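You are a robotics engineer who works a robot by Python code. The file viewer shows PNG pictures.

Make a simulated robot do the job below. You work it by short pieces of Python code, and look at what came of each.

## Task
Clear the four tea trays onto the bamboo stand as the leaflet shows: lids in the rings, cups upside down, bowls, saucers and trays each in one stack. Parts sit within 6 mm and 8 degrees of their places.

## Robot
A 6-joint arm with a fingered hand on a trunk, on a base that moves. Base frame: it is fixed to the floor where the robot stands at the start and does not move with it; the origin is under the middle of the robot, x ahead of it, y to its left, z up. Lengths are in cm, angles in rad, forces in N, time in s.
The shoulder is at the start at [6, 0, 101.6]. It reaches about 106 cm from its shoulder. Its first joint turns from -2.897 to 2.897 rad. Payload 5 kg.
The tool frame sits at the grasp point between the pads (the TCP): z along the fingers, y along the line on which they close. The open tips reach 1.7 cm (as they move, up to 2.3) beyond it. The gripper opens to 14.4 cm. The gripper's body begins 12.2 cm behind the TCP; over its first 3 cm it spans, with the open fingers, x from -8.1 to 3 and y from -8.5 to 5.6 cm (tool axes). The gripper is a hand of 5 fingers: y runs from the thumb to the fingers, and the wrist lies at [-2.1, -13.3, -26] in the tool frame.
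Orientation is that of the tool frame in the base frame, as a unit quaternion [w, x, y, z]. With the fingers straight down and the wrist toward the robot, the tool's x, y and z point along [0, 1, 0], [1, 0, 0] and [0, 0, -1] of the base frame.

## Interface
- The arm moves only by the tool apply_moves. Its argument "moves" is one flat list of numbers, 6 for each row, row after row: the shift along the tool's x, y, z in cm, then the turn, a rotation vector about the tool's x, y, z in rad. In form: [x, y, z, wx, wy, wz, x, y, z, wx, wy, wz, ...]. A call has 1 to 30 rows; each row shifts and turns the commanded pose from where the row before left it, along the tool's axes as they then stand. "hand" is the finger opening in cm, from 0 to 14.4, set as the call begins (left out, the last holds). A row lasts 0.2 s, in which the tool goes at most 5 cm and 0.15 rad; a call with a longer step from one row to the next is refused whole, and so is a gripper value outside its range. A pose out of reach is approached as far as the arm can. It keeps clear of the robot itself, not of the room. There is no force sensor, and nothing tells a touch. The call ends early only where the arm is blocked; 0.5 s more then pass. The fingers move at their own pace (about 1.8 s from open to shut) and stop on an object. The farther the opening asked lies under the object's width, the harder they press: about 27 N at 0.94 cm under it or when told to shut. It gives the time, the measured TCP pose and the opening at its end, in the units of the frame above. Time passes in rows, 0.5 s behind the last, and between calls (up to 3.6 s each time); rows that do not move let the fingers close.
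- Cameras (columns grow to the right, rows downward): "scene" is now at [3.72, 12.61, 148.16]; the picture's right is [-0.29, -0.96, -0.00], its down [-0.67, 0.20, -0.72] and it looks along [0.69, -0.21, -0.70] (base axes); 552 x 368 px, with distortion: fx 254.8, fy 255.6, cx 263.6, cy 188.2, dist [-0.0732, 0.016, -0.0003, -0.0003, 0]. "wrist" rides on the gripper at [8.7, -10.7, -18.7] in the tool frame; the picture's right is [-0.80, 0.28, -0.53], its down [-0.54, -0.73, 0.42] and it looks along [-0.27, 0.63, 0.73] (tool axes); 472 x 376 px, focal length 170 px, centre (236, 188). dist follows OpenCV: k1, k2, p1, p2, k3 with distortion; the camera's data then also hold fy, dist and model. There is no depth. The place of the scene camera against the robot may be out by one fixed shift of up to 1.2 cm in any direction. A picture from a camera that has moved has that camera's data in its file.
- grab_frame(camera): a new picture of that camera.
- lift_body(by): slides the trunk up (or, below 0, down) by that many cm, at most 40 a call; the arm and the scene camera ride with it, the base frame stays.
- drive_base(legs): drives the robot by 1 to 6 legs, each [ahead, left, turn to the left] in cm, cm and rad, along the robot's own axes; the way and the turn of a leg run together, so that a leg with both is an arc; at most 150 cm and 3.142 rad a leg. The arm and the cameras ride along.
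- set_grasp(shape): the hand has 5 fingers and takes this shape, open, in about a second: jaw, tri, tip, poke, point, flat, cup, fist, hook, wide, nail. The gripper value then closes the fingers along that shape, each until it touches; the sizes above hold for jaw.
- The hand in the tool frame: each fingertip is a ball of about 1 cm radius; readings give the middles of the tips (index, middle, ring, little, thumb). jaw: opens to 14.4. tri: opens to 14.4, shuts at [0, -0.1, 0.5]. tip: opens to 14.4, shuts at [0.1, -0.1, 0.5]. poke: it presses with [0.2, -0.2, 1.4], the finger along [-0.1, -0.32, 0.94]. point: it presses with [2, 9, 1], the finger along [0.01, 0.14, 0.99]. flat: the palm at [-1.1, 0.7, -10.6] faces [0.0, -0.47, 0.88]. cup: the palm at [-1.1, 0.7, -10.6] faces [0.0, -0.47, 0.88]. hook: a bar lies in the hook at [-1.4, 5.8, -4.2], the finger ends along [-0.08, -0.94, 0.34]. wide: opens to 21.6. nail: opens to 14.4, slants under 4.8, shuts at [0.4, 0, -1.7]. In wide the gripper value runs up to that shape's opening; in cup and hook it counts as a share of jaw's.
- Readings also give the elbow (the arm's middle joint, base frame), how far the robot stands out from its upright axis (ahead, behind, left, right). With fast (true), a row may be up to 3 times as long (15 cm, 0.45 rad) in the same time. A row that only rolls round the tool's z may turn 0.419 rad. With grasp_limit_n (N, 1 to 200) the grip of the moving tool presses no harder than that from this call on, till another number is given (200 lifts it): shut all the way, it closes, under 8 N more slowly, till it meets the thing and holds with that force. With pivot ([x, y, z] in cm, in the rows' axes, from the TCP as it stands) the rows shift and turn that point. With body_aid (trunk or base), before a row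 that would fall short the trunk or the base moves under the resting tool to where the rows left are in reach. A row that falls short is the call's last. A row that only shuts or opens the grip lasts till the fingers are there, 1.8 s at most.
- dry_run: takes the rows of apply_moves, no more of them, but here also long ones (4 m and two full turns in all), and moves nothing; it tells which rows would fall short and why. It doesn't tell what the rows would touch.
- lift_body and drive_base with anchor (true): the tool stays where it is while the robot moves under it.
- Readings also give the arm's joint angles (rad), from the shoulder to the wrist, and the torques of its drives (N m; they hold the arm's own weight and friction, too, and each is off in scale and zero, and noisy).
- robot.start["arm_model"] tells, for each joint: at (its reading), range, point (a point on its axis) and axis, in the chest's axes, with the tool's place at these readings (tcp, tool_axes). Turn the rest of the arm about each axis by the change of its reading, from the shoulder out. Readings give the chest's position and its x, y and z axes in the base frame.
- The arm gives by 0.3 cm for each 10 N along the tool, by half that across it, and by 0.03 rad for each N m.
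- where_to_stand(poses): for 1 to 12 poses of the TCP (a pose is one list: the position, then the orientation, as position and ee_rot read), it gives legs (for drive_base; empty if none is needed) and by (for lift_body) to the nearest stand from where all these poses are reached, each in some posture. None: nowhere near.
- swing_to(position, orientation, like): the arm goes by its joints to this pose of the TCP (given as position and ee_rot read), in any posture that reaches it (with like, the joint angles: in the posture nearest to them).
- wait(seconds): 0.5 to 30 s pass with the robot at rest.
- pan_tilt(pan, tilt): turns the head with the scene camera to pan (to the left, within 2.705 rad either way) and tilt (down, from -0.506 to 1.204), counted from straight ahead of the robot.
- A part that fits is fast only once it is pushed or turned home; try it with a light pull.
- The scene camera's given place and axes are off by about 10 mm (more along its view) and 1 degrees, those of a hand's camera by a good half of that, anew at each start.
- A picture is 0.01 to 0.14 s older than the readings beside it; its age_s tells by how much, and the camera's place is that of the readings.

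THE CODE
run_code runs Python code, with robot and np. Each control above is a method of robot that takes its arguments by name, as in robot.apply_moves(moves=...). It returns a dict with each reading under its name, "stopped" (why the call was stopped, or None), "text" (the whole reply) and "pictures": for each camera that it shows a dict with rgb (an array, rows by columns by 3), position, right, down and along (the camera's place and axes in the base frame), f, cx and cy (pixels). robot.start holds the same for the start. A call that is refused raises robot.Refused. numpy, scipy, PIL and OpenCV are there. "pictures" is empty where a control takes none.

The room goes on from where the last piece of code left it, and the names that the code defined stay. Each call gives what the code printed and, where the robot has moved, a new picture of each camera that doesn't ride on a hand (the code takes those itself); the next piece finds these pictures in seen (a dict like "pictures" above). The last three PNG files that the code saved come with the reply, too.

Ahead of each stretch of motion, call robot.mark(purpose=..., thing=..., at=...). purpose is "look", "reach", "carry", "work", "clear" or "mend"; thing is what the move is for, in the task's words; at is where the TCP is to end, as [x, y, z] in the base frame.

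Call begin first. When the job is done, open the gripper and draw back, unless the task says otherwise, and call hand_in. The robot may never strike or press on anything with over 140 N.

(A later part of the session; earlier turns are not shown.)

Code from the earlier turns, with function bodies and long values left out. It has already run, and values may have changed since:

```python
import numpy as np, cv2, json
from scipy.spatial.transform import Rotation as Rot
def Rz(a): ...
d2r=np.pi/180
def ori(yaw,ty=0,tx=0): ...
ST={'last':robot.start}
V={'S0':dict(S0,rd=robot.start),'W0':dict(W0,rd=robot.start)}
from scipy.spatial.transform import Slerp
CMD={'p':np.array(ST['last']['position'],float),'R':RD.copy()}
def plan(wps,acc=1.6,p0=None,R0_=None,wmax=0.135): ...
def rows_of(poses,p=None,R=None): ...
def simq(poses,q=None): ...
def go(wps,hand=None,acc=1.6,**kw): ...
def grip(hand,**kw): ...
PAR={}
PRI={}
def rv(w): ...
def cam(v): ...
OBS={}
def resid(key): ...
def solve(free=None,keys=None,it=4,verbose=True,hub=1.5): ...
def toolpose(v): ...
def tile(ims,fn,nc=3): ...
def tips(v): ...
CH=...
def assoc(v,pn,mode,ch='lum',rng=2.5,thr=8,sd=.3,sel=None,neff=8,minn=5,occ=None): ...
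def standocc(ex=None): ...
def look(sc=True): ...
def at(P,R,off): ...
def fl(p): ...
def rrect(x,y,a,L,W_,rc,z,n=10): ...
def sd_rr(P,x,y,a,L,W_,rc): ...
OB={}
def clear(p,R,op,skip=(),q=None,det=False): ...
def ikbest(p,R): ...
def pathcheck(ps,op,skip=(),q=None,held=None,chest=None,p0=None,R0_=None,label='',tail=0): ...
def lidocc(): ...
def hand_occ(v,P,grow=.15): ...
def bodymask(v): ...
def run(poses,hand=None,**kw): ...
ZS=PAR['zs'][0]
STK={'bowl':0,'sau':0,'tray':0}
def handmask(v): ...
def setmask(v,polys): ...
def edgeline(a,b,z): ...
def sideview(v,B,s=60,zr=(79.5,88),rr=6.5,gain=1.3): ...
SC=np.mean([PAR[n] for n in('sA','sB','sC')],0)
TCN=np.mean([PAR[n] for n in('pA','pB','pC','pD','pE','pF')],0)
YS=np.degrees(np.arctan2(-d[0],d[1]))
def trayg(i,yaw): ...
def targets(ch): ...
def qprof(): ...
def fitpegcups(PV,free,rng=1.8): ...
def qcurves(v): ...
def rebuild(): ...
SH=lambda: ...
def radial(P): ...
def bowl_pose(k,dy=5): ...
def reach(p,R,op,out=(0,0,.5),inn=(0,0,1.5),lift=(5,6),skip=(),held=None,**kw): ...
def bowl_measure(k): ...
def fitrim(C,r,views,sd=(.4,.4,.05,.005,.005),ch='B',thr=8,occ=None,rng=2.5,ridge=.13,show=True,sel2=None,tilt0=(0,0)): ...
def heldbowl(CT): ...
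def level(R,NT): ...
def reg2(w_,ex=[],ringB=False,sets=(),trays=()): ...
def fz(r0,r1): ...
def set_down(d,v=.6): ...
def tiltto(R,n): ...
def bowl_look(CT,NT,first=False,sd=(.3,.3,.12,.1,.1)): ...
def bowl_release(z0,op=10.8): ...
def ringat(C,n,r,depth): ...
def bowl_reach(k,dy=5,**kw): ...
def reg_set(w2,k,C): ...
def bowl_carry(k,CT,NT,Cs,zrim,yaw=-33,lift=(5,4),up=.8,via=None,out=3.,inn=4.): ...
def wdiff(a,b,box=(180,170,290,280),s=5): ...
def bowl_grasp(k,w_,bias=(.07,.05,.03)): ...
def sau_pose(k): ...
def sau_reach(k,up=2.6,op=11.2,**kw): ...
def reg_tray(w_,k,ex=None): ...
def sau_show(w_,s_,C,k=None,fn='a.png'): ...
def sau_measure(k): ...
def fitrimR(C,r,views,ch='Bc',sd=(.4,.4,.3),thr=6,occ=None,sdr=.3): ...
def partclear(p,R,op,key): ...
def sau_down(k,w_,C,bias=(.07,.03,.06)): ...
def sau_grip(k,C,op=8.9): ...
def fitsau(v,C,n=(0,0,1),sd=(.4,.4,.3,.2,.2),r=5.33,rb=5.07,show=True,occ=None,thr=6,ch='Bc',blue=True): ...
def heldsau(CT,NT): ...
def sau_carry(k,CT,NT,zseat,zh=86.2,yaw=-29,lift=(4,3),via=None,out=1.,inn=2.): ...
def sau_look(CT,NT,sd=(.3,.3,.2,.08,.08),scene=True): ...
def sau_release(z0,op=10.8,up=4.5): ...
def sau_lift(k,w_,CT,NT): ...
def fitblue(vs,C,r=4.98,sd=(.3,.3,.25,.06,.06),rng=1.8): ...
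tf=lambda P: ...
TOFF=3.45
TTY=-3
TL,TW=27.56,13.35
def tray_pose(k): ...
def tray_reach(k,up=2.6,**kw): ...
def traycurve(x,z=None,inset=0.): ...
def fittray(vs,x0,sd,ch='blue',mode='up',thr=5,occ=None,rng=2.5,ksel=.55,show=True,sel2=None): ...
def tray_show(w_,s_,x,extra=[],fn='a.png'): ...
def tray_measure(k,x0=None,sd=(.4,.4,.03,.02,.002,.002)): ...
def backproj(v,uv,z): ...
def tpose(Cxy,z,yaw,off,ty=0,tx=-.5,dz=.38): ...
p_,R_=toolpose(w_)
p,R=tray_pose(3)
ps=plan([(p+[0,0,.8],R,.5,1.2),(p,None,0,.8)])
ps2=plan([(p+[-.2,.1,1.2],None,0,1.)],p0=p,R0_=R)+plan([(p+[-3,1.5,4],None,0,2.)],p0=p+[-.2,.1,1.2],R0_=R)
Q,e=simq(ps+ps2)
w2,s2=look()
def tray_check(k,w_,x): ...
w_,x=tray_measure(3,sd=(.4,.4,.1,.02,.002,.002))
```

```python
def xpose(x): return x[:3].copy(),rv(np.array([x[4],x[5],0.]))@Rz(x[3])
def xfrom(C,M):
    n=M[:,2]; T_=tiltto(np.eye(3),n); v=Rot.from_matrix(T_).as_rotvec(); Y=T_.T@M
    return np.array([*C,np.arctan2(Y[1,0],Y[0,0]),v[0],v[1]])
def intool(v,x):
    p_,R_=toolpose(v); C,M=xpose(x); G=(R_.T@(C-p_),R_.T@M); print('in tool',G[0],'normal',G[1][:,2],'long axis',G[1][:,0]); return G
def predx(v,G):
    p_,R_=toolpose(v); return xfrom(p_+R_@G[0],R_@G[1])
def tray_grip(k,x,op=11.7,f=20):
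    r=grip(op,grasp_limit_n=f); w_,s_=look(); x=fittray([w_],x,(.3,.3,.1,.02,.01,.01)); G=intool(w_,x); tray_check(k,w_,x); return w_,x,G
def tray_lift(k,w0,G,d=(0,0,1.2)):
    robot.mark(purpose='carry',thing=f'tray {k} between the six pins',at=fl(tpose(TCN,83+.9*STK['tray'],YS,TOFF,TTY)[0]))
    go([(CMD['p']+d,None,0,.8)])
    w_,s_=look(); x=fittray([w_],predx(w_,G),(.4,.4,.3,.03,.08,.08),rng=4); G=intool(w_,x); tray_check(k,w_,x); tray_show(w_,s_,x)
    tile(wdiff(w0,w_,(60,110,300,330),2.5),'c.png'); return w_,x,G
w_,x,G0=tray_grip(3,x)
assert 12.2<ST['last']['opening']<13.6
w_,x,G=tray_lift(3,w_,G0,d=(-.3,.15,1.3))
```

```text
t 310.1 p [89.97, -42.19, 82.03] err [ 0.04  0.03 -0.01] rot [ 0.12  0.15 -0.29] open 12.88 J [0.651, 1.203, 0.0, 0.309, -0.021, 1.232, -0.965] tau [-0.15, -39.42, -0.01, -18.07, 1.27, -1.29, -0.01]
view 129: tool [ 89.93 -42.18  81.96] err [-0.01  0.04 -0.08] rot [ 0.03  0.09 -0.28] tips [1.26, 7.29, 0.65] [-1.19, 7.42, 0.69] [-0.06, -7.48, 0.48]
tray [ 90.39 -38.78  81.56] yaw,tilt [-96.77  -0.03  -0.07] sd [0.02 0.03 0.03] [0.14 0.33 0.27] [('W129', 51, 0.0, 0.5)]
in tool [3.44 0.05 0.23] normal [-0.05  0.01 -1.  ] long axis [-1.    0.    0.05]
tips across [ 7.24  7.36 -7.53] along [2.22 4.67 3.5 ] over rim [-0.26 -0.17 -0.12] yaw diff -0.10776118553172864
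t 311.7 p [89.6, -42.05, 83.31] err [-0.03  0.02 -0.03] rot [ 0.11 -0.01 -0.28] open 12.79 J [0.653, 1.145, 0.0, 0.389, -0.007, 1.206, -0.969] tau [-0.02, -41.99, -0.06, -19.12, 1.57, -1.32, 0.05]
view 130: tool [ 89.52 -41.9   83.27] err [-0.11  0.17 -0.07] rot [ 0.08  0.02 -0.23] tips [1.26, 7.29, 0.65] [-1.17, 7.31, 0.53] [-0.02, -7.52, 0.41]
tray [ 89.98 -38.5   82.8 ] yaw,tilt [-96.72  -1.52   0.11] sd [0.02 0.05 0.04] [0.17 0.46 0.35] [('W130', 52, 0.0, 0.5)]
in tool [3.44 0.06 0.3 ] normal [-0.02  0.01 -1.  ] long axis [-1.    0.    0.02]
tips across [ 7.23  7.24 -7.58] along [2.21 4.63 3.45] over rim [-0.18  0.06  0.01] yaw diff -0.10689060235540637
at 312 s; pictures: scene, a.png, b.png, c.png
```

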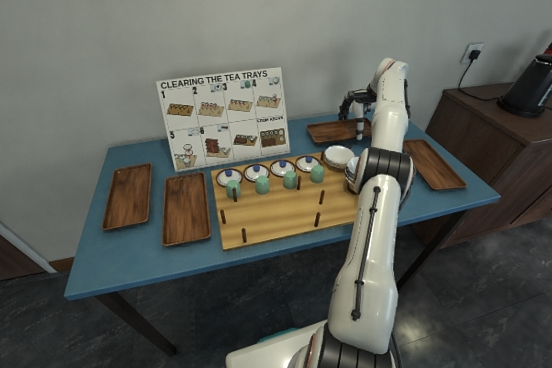

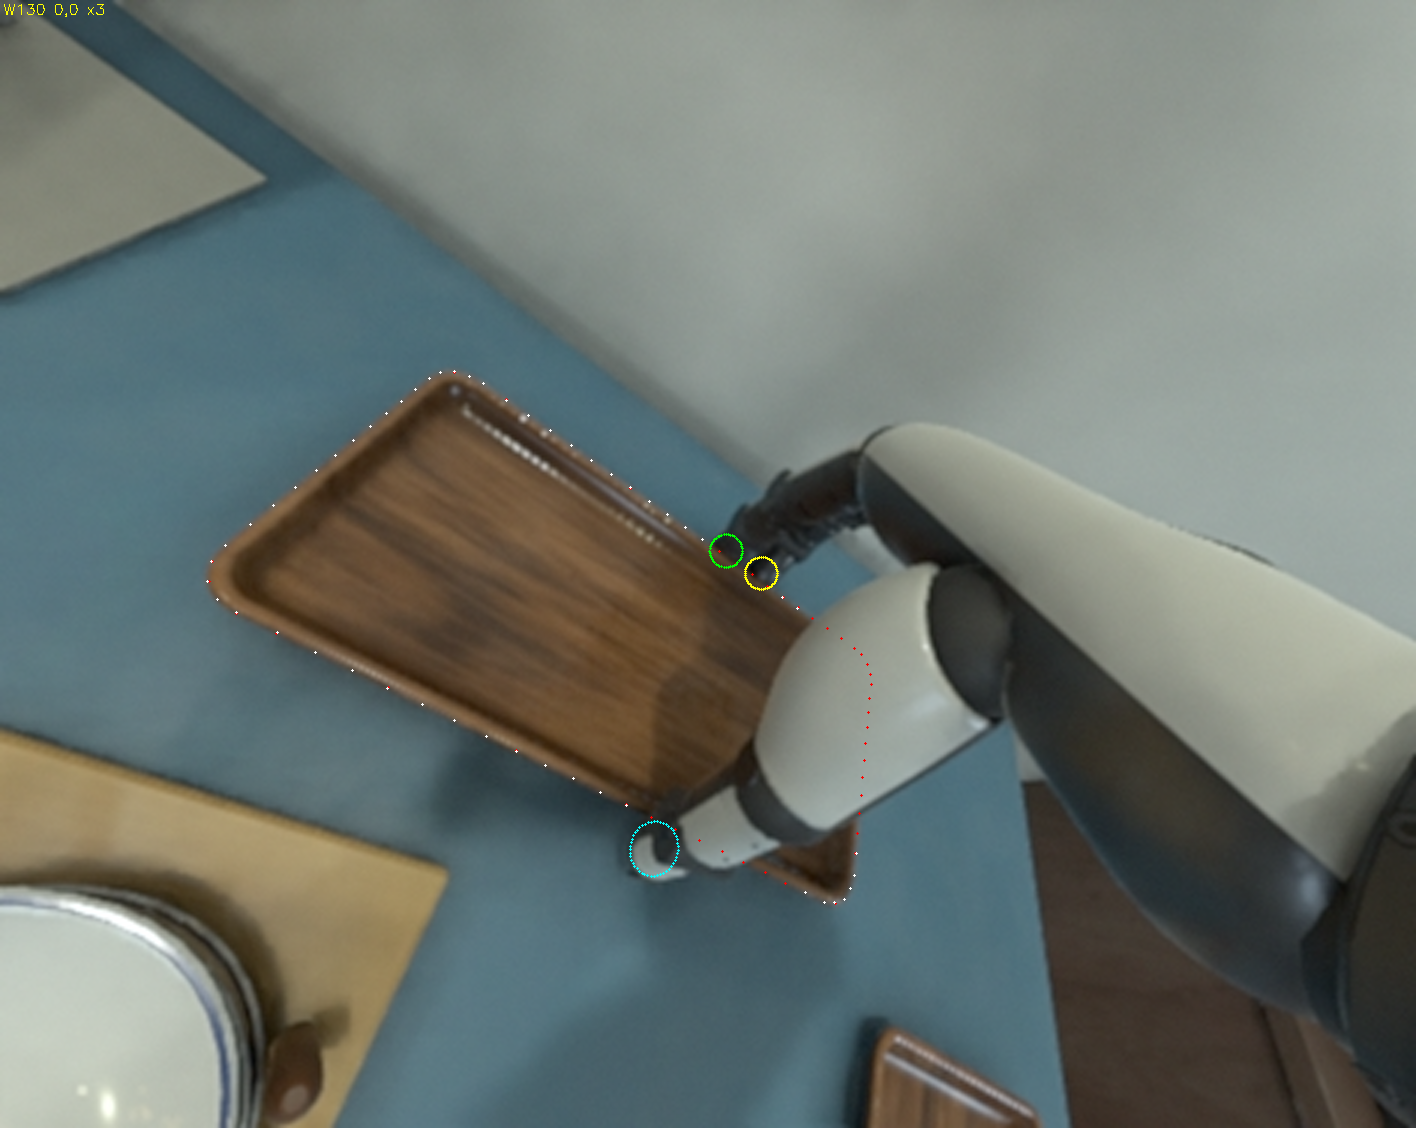

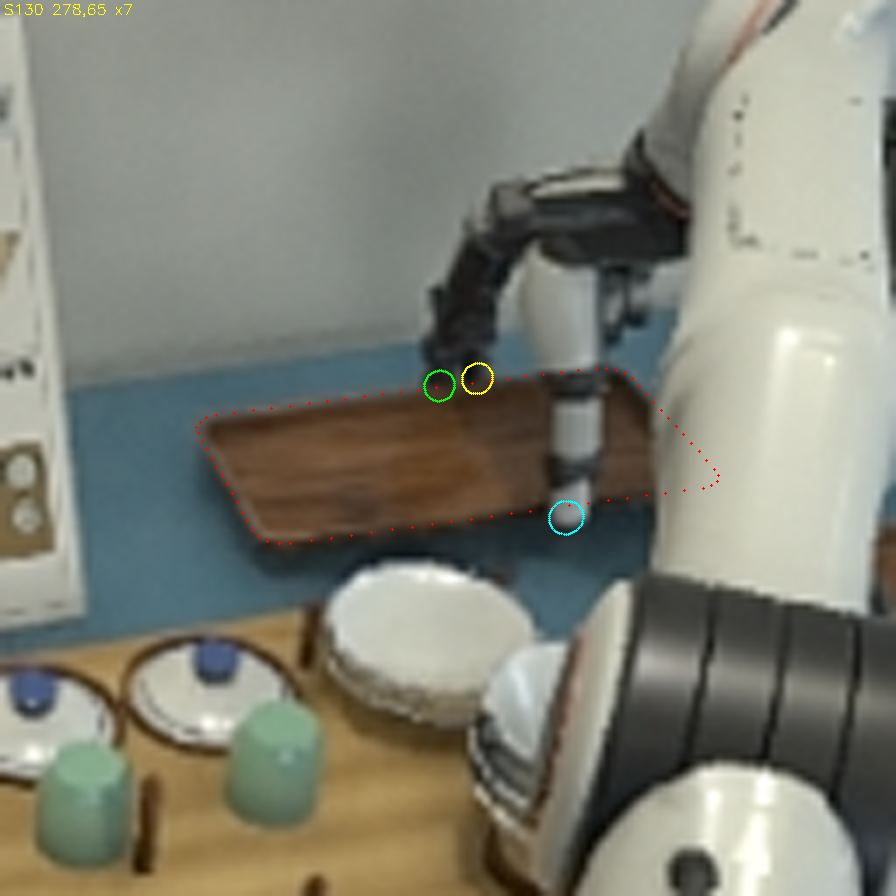

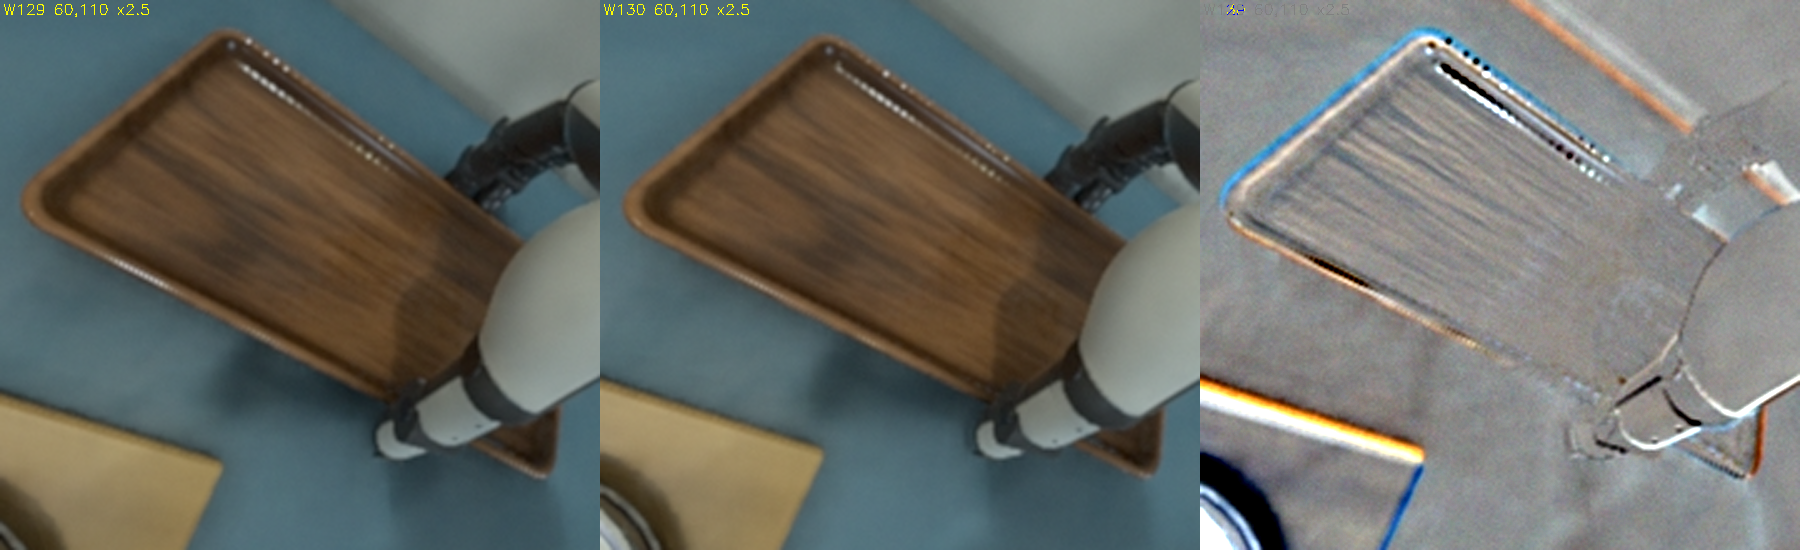

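```python
def heldtray(G):
    P=np.r_[np.c_[rrect(0,0,0,TL-.5,TW-.5,1.4,-.2),np.full(80,.3)],np.c_[rrect(0,0,0,TL-2.6,TW-2.6,.6,-1.2),np.full(80,.35)]]
    g=np.array([[a,b,-1.2,.35] for a in np.linspace(-11,11,12) for b in np.linspace(-3.5,3.5,5)]); P=np.r_[P,g]
    return np.c_[P[:,:3]@G[1].T+G[0],P[:,3]]
def tray_target(G,z,dxy=(0,0),dyaw=0.):
    s=1 if G[1][0,0]>0 else -1
    M=Rz((YS+90*s+dyaw)*d2r); R=M@G[1].T
    return np.array([*(TCN+dxy),z])-R@G[0],R
def tray_carry(k,G,zh=89.2,lift=(6,3),via=None,out=(0,0,1.),inn=.8,ramp=(0,1),slow=1.):
    OB.pop(f'tray{k}',None); zs=82.98+PITCHT*STK['tray']; p,R=tray_target(G,zs)
    print('end',p,'clear',clear(p,R,12.9,det=True),clear(p,R,14.,det=True))
    robot.mark(purpose='carry',thing=f'tray {k} between the six pins',at=fl(p))
    H=heldtray(G); ps=reach(p+[0,0,zh-zs]-[.05,.05,.03],R,12.9,out=out,inn=(0,0,inn),lift=lift,held=H,via=via,ramp=ramp)
    print([(pp.round(1).tolist(),min((round(float((f(H[:,:3]@RR.T+pp)-H[:,3]).min()),1),n) for n,f in OB.items()),round(float(np.degrees(np.arccos((RR@G[1])[2,2]))),1)) for pp,RR in ps])
    print(robot.dry_run(moves=rows_of(ps[:30]))['text'][:200])
    return ps,p
PITCHT=.9
ps,pT=tray_carry(3,G,out=(-.8,.4,1.5),lift=(9,4),via=[(76,-18,94),(68,-5,92)])
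```

```text
end [58.25 -2.01 83.36] clear [(0.44, 'stand', 'thumbtip'), (0.59, 'pcup2', 'index'), (0.69, 'pcup3', 'middle')] [(0.38, 'pcup2', 'index'), (0.44, 'stand', 'thumbtip'), (0.5, 'pcup3', 'middle')]
 rows 16 ik 0.0 dq [0.04 0.14 0.18 0.01 0.06 0.05] J4max 2.37 J6 0.64 1.21 J7 -0.98 -0.49 
    clear [(2.13, 'table', 'thumbtip', 0), (3.17, 'pcup3', 'middletip', 15), (3.79, 'sB', 'thumbtip', 3), (4.89, 'stackB', 'thumbtip', 7)] held (0.57, 'leaflet', 5)
[([89.2, -41.8, 84.2], (1.7, 'table'), 1.6), ([88.0, -41.1, 86.1], (3.7, 'table'), 1.4), ([86.1, -38.6, 88.3], (3.6, 'stackS'), 1.9), ([84.1, -35.3, 89.8], (3.5, 'stackS'), 3.4), ([82.1, -31.7, 90.9], (1.0, 'leaflet'), 4.8), ([80.0, -28.1, 91.6], (1.6, 'leaflet'), 5.8), ([77.9, -24.5, 92.1], (3.9, 'leaflet'), 6.5), ([75.7, -20.9, 92.5], (3.9, 'stackB'), 6.9), ([73.5, -17.3, 92.7], (2.3, 'stackB'), 6.8), ([71.0, -13.8, 92.8], (2.0, 'stackB'), 6.4), ([68.4, -10.5, 92.9], (2.9, 'stackB'), 5.5), ([65.6, -7.4, 92.9], (4.0, 'pD'), 4.1), ([62.4, -4.6, 92.7], (3.7, 'pC'), 2.0), ([59.5, -2.6, 92.0], (3.2, 'pC'), 0.3), ([58.2, -2.1, 90.4], (2.1, 'pA'), 0.0), ([58.2, -2.1, 89.6], (1.5, 'pA'), 0.0)]
every row is in reach
fingertips at the last pose, as now bent (base frame): [[65.6, -1.3, 89.1], [65.5, -3.7, 89.2], [57.4, -5.3, 99.0], [57.1, -7.0, 99.8], [50.8, -1.6, 89.2]]
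at 312 s; pictures: scene
```

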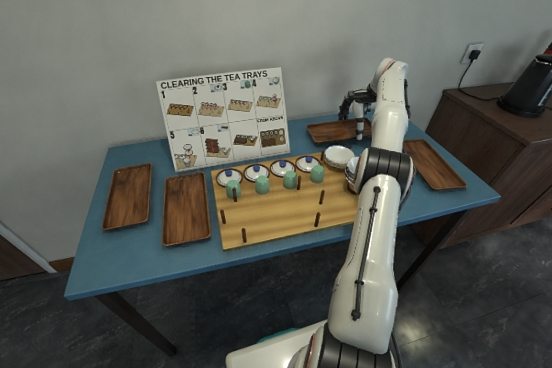

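```python
def tray_path(G,wps,op=12.9,acc=1.1,skip=()):
    ps=plan(wps,acc,wmax=.11); H=heldtray(G); pathcheck(ps,op,skip=skip)
    pp0,R0_=CMD['p'],CMD['R']; worst={}
    for i,(pp,RR) in enumerate(ps):
        for t in(.33,.67,1):
            pm=pp0+(pp-pp0)*t; Rm=R0_@rv(Rot.from_matrix(R0_.T@RR).as_rotvec()*t); P=H[:,:3]@Rm.T+pm
            for n,f in OB.items():
                d=round(float((f(P)-H[:,3]).min()),1)
                if n not in worst or d<worst[n][0]: worst[n]=(d,i)
        pp0,R0_=pp,RR
    print('   held',sorted([(v,n) for n,v in worst.items()])[:7]); print('  ',[pp.round(1).tolist() for pp,_ in ps])
    print('  ',robot.dry_run(moves=rows_of(ps[:30]))['text'][:120].split('\n')[0]); return ps
p,R=tray_target(G,82.98); ph=p+[0,0,6.2]-[.05,.05,.03]
R1=level(CMD['R'],G[1][:,2]); Rm=Slerp([0,1],Rot.from_matrix([R1,R]))([.5])[0].as_matrix()
ps=tray_path(G,[(CMD['p']+[-3,1.2,5.5],R1,4,3.),([76,-32,94.3],Rm,7,4.2),([64,-9,93.8],R,6,4.2),(ph+[0,0,2.2],R,1.8,3.5),(ph,R,0,1.5)])
```

```text
rows 19 ik 0.0 dq [0.05 0.15 0.22 0.04 0.07 0.08] J4max 2.37 J6 0.64 1.22 J7 -1.05 -0.49 
    clear [(2.05, 'table', 'thumbtip', 0), (2.41, 'stackB', 'thumbtip', 8), (3.16, 'pcup3', 'middletip', 18), (5.09, 'pD', 'middletip', 15)] held 
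   held [((1.1, 0), 'table'), ((1.5, 18), 'pA'), ((1.5, 18), 'pE'), ((1.5, 18), 'pF'), ((1.6, 18), 'pB'), ((1.6, 18), 'pC'), ((1.6, 18), 'pD')]
   [[89.3, -41.9, 84.0], [88.4, -41.6, 85.6], [87.0, -40.9, 87.8], [85.0, -39.5, 89.6], [82.3, -37.3, 91.1], [79.5, -34.8, 92.5], [76.8, -32.0, 93.5], [74.5, -28.7, 94.1], [72.5, -25.2, 94.2], [70.6, -21.6, 94.1], [68.7, -18.1, 94.0], [66.9, -14.5, 93.9], [64.9, -11.0, 93.7], [63.1, -8.2, 93.4], [61.1, -5.6, 92.8], [59.4, -3.5, 92.2], [58.4, -2.3, 91.5], [58.2, -2.1, 90.2], [58.2, -2.1, 89.5]]
   every row is in reach
at 312 s; pictures: scene
```

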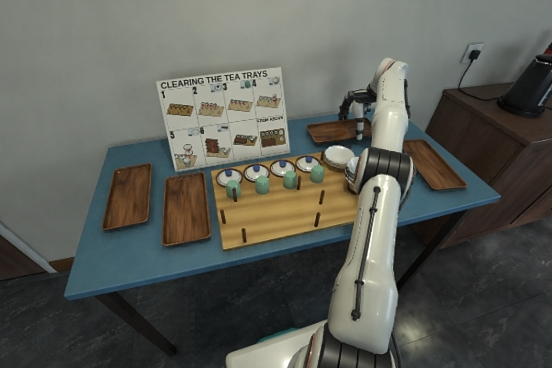

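```python
w0=w_; run(ps); w_,s_=look()
xp=predx(w_,G); print('pred',xp[:3],xp[3:]/d2r)
def pincurves(): return np.concatenate([np.array([[*PAR[m],z] for z in np.linspace(ZS,ZS+5.5,12)]) for m in('pA','pB','pC','pD','pE','pF')])
ST['dots']={}; tray_show(w_,s_,xp,[pincurves()]); tile(wdiff(w0,w_,(60,110,300,330),2.5),'c.png')
```

```text
t 316.6 p [58.05, -2.22, 89.58] err [-0.15 -0.16  0.05] rot [ 0.11 -0.29  0.19] open 12.8 J [0.26, -0.415, 0.0, 2.361, 0.038, 0.646, -0.515] tau [0.45, -9.77, -0.08, -19.11, 0.73, -1.97, -0.02]
view 131: tool [58.1  -2.24 89.49] err [-0.1  -0.18 -0.05] rot [ 0.21 -0.25  0.31] tips [1.35, 7.25, 0.63] [-1.17, 7.31, 0.53] [-0.02, -7.52, 0.41]
pred [58.34  1.19 89.12] [-92.91   0.21  -0.25]
at 317 s; pictures: scene, a.png, b.png, c.png
```

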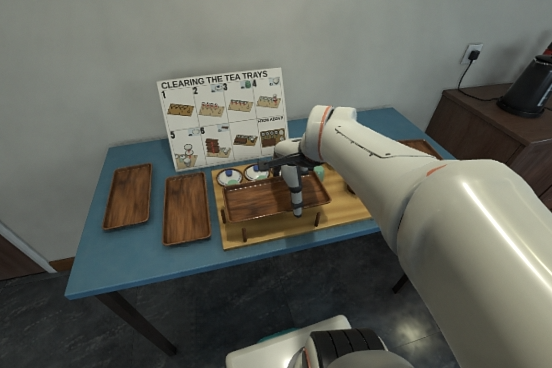

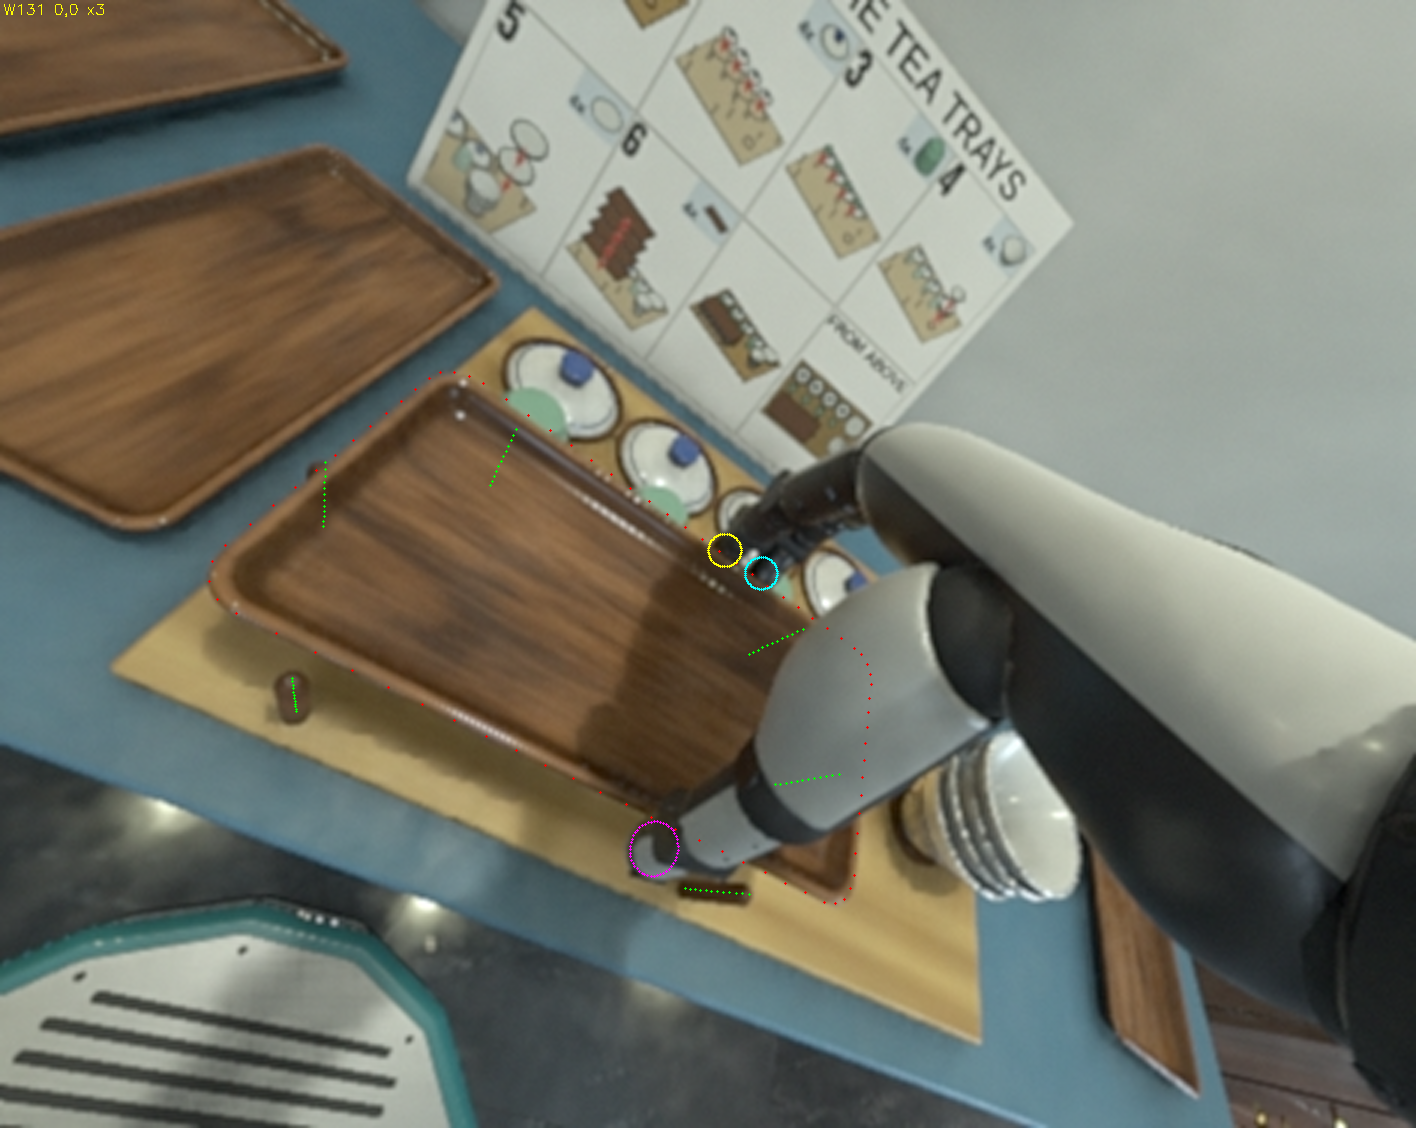

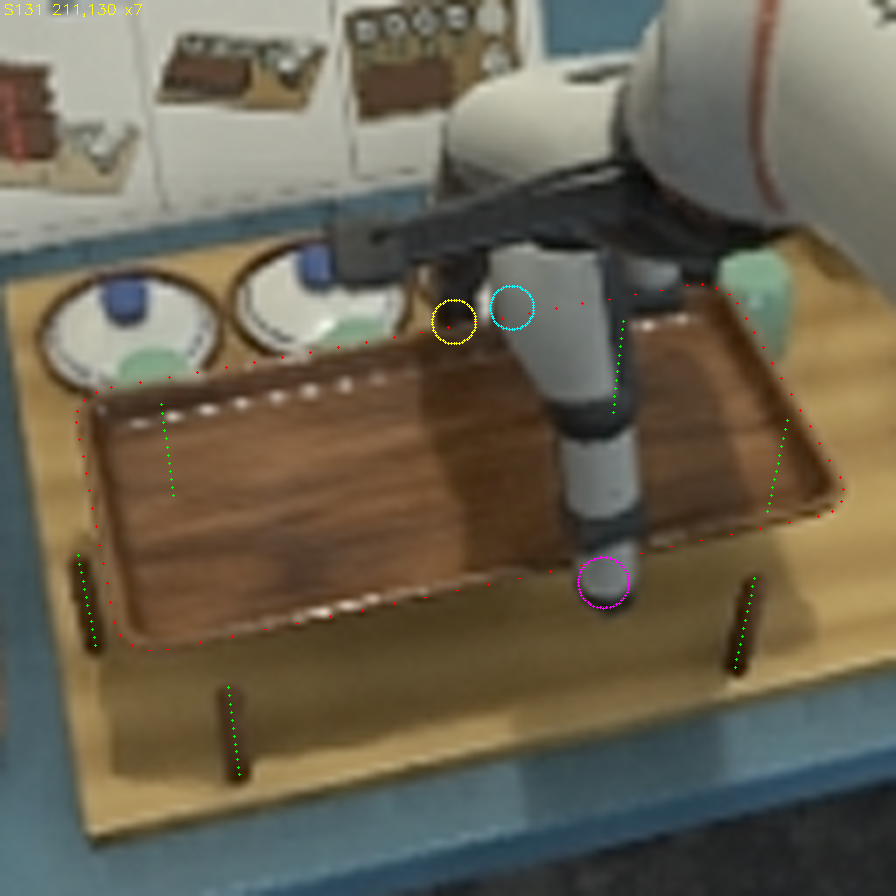

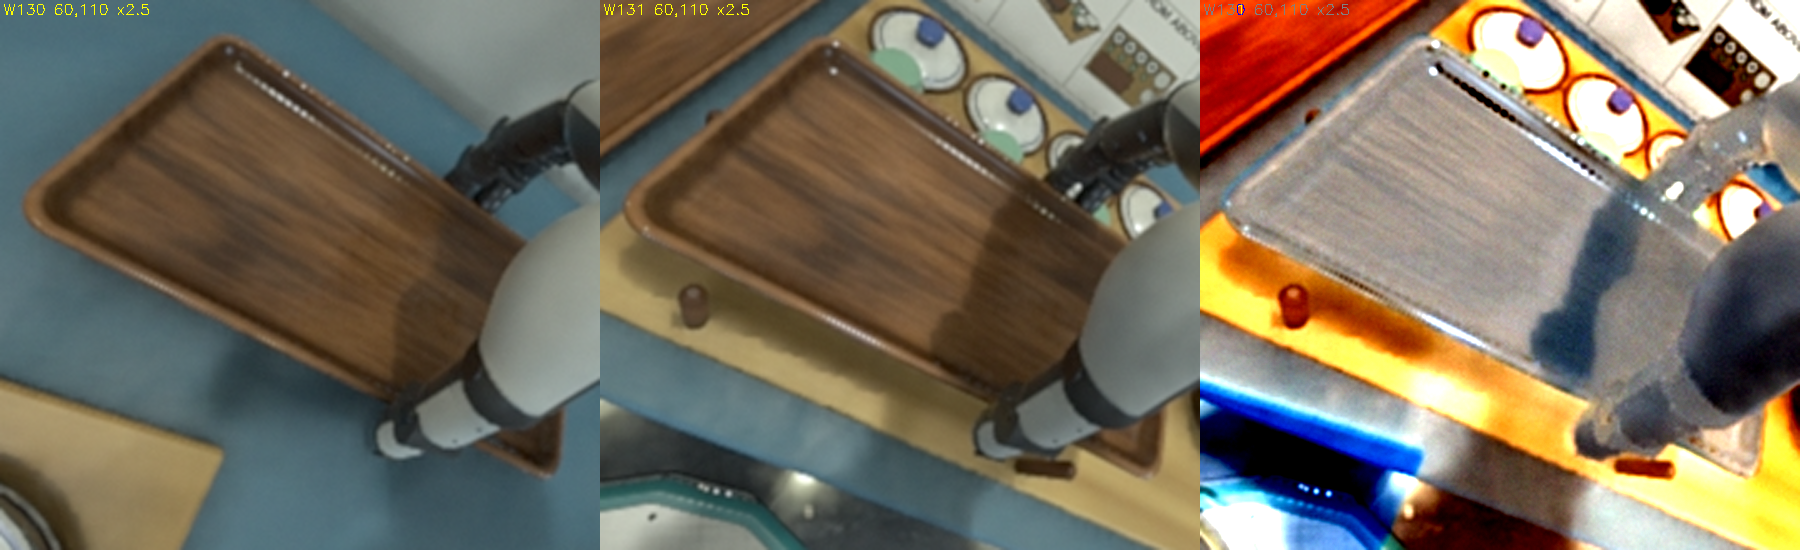

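```python
im=V[w_]['rgb']; im=V[s_]['rgb']
TPINS=('pA','pB','pC','pD','pE','pF')
def trayocc(x,grow=.5):
    C,M=xpose(x); o=[]
    for a in np.linspace(-TL/2+2.2,TL/2-2.2,12):
        for b in (-TW/2+2.2,-1.5,1.5,TW/2-2.2):
            P=C+M@[a,b,0]; o.append((P[0],P[1],2.45+grow,P[2]-.4,P[2]))
    return o
CH['GR']=lambda a:400*np.clip((a[...,1]+3)/(a[...,0]+3),.72,.92)
def reg3(v,xs,show=True):
    ex=sum([trayocc(x) for x in xs],[])+[(60.15,-26.9,5.2,85,90.3),(*PAR['rB'],3.6,81.5,85),(*SC,5.7,82.5,85.2)]+[(*PAR[f'Q{j}'],2.7,ZS,ZS+4.6) for j in(1,2,3,4)]+lidocc()
    if v[0]=='W': V[v]['mask']=bodymask(v)
    else: setmask(v,[])
    ns=lambda c,P:~hand_occ(v,P,.6)
    for it in range(2):
        for n in TPINS:
            if np.linalg.norm(cam(v)['position'][:2]-PAR[n])>5.5: assoc(v,n,'ridge','yel',2.,thr=10,occ=standocc(n)+ex,neff=3,sel=ns,minn=3)
        for n in('FR','BR','BL','FL'): assoc(v,'e'+n,'down','yel',2.,thr=10,occ=standocc()+ex,neff=6,sel=ns)
        solve(free=['v'+v],it=2,verbose=False)
    V[v].pop('mask',None)
    if show: print(v,'reg',PAR['v'+v][:3],PAR['v'+v][3:]/d2r,[(k_[1],len(OBS[k_]['idx']),round(float(np.mean(resid(k_))),1),round(float(np.sqrt(np.mean(resid(k_)**2))),1)) for k_ in OBS if k_[0]==v])
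def held_fit(w_,G,sd=(.08,.08,.06,.004,.04,.006)):
    """refit the held tray, mostly its droop about the pinch line"""
    xp=predx(w_,G); x=fittray([w_],xp,sd,ch='GR',thr=6,ksel=.9,rng=3.); return x,intool(w_,x)
def rel(x,z=None):
    C,M=xpose(x); Ms=Rz(YS*d2r); d=Ms.T@(C-[*TCN,0]); n=Ms.T@M[:,2]
    yaw=(np.degrees(x[3])-YS+90+90)%180-90
    Pp=np.array([[*PAR[m],C[2]] for m in TPINS]); gap=sd_rr(Pp,*x[:2],x[3],TL,TW,1.6)-.38
    print('off (stand axes)',d[:2],'z',round(C[2],2),'yaw',round(yaw,2),'lean',np.degrees(n[:2]),'gaps',dict(zip(TPINS,gap.round(2).tolist())))
reg3(w_,[xp]); reg3(s_,[xp]); p_,R_=toolpose(w_); print('tool',p_,p_-CMD['p'])
x,G1=held_fit(w_,G); rel(x); d0=dict(ST['dots'])
xs=fittray([s_],x,(.3,.3,.03,.02,.002,.002),ch='GR',thr=6,ksel=.3); rel(xs); ST['dots'].update(d0)
tray_show(w_,s_,x,[pincurves()])
```

```text
W131 reg [ 0.07 -0.07 -0.07] [-0.05  0.08  0.03] [('eFR', 15, 0.7, 0.7), ('eBR', 19, -0.1, 0.4), ('eBL', 22, 0.1, 0.7), ('eFL', 53, -0.0, 0.5)]
S131 reg [ 0.    0.05 -0.  ] [-0.03  0.03  0.02] [('pA', 3, 0.2, 0.3), ('pB', 8, -1.1, 1.1), ('pF', 8, -0.3, 0.4), ('eBR', 12, 0.9, 1.0), ('eBL', 60, -0.6, 0.6), ('eFL', 52, 0.4, 0.9)]
tool [58.12 -2.27 89.62] [-0.08 -0.21  0.08]
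tray [58.33  1.14 89.12] yaw,tilt [-92.88  -0.44   0.13] sd [0.02 0.04 0.03] [0.13 0.33 0.25] [('W131', 40, 0.6, 1.4)]
in tool [3.43 0.03 0.43] normal [-0.01  0.01 -1.  ] long axis [-1.    0.    0.01]
off (stand axes) [-0.16 -0.28] z 89.12 yaw 0.35 lean [0.11 0.45] gaps {'pA': 0.1, 'pB': 0.54, 'pC': 0.47, 'pD': 0.41, 'pE': 0.0, 'pF': 0.19}
tray [57.98  1.29 89.1 ] yaw,tilt [-92.4   -0.38   0.15] sd [0.08 0.04 0.03] [0.47 0.11 0.11] [('S131', 38, 0.9, 1.4)]
off (stand axes) [-0.52 -0.15] z 89.1 yaw 0.82 lean [0.13 0.39] gaps {'pA': -0.34, 'pB': 0.4, 'pC': 0.91, 'pD': 0.69, 'pE': 0.14, 'pF': -0.09}
at 317 s; pictures: a.png, b.png
```

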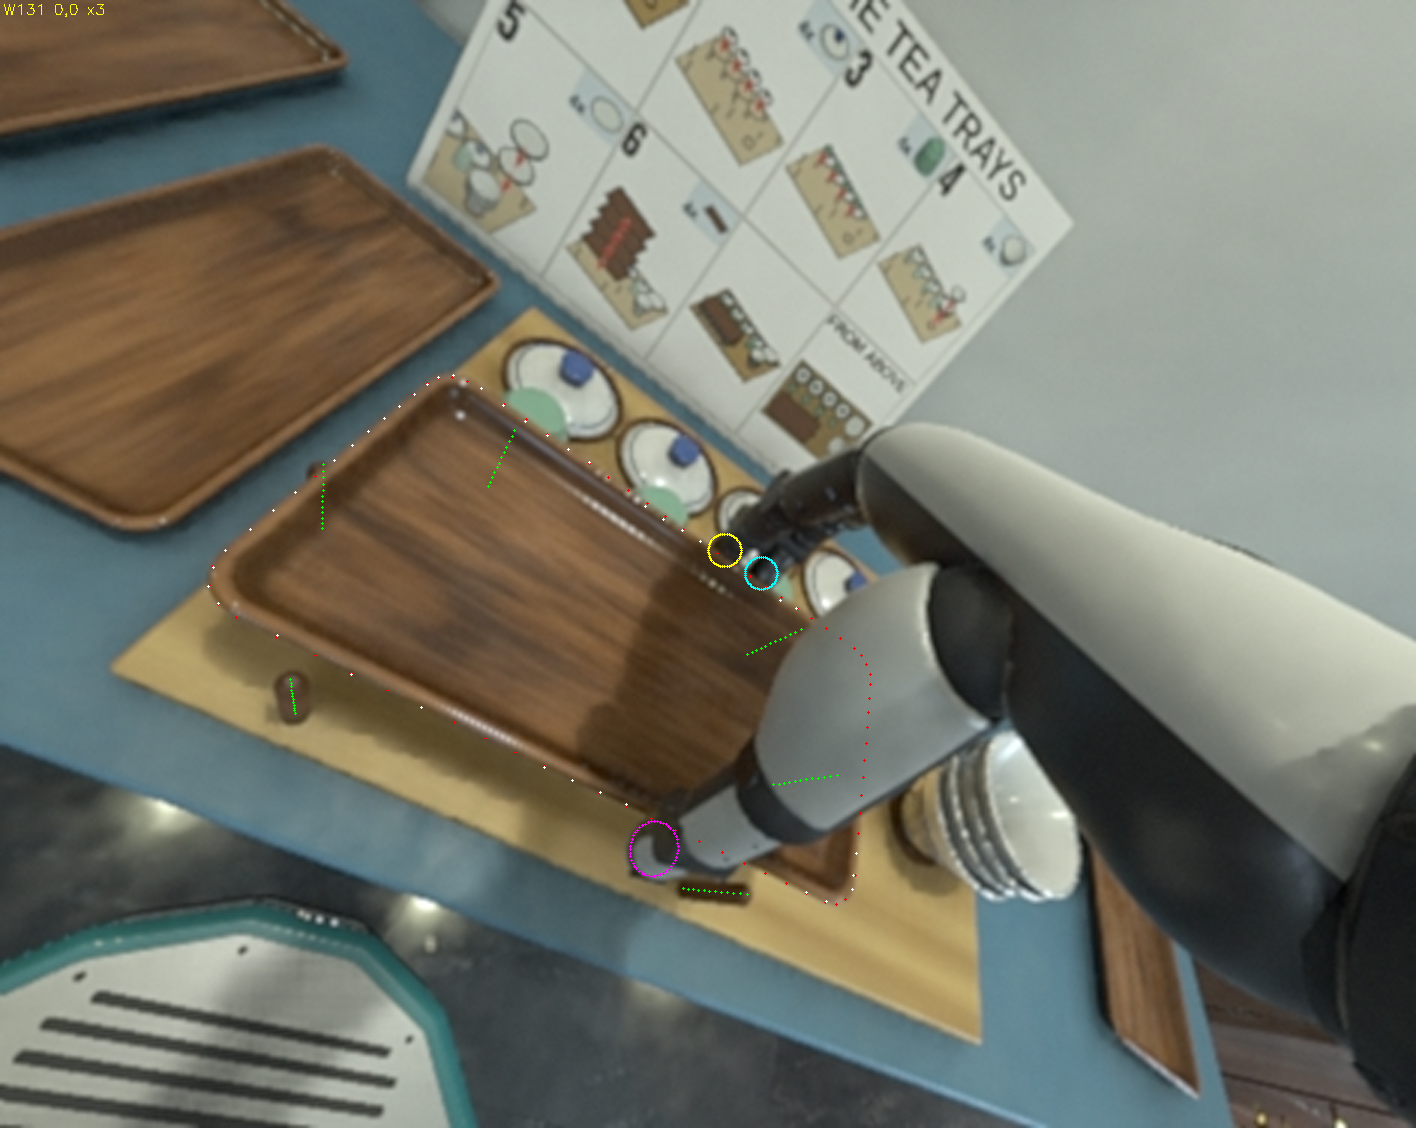

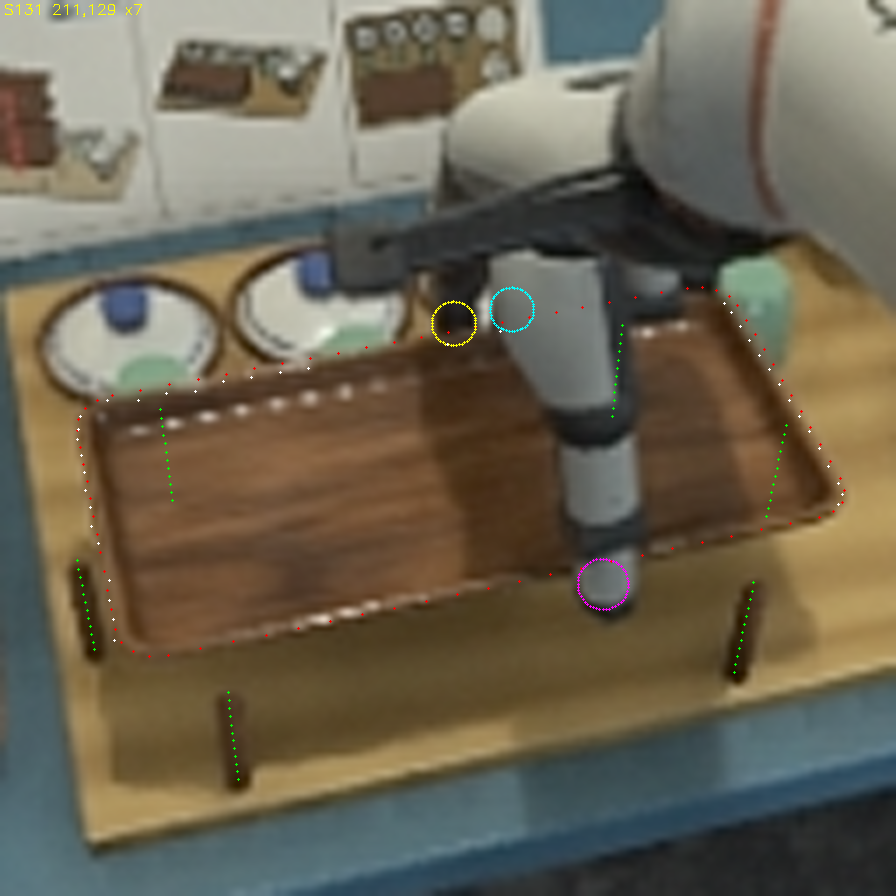

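```python
def tray_step(G,z,keep=.6,speed=1.,w_=None,dxy=(0,0)):
    """command the tray's rim middle to height z over its place, allowing for the part of the pose error that stays"""
    p_,R_=toolpose(w_); p,R=tray_target(G,z,dxy)
    e=(p_-CMD['p'])*keep; eR=Rot.from_matrix(R_@CMD['R'].T).as_rotvec()*keep
    pc=p-e; Rc=rv(-eR)@R; d=pc-CMD['p']
    wps=[(CMD['p']+d*[1,1,min(.5,.8/max(abs(d[2]),1e-3))],Rc,.4,speed),(pc,None,0,speed)] if abs(d[2])>1 else [(pc,Rc,0,speed*.6)]
    return go(wps)
def tray_look(G,below=[],sd=(.08,.08,.06,.004,.04,.006)):
    w_,s_=look(); xp=predx(w_,G); reg3(w_,[xp]+below,show=False); reg3(s_,[xp]+below,show=False); p_,R_=toolpose(w_); print('tool',p_,p_-CMD['p'])
    x,G1=held_fit(w_,G,sd); rel(x); tray_show(w_,s_,x,[pincurves()]); return w_,x,G1
G=G1; tray_step(G,87.25,keep=.7,w_=w_)
w0=w_; w_,x,G1=tray_look(G); tile(wdiff(w0,w_,(60,110,300,330),2.5),'c.png')
```

```text
t 317.5 p [58.48, -1.98, 87.83] err [ 0.15 -0.12  0.17] rot [ 0.03 -0.02 -0.02] open 12.8 J [0.25, -0.391, 0.0, 2.391, 0.065, 0.579, -0.492] tau [0.75, -10.92, 0.03, -18.82, 0.7, -1.96, -0.03]
view 132: tool [58.33 -1.92 87.77] err [-0.   -0.06  0.11] rot [-0.08 -0.14  0.12] tips [1.35, 7.25, 0.63] [-1.17, 7.31, 0.53] [-0.02, -7.52, 0.41]
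tool [58.39 -1.96 87.76] [ 0.06 -0.1   0.09]
tray [58.61  1.42 87.26] yaw,tilt [-93.22   0.14   0.13] sd [0.02 0.03 0.03] [0.14 0.32 0.24] [('W132', 40, -0.1, 1.4)]
in tool [3.39 0.   0.44] normal [-0.02  0.01 -1.  ] long axis [-1.    0.01  0.02]
off (stand axes) [0.1  0.01] z 87.26 yaw 0.0 lean [ 0.14 -0.13] gaps {'pA': 0.42, 'pB': 0.25, 'pC': 0.15, 'pD': 0.21, 'pE': 0.29, 'pF': 0.4}
at 318 s; pictures: scene, a.png, b.png, c.png
```

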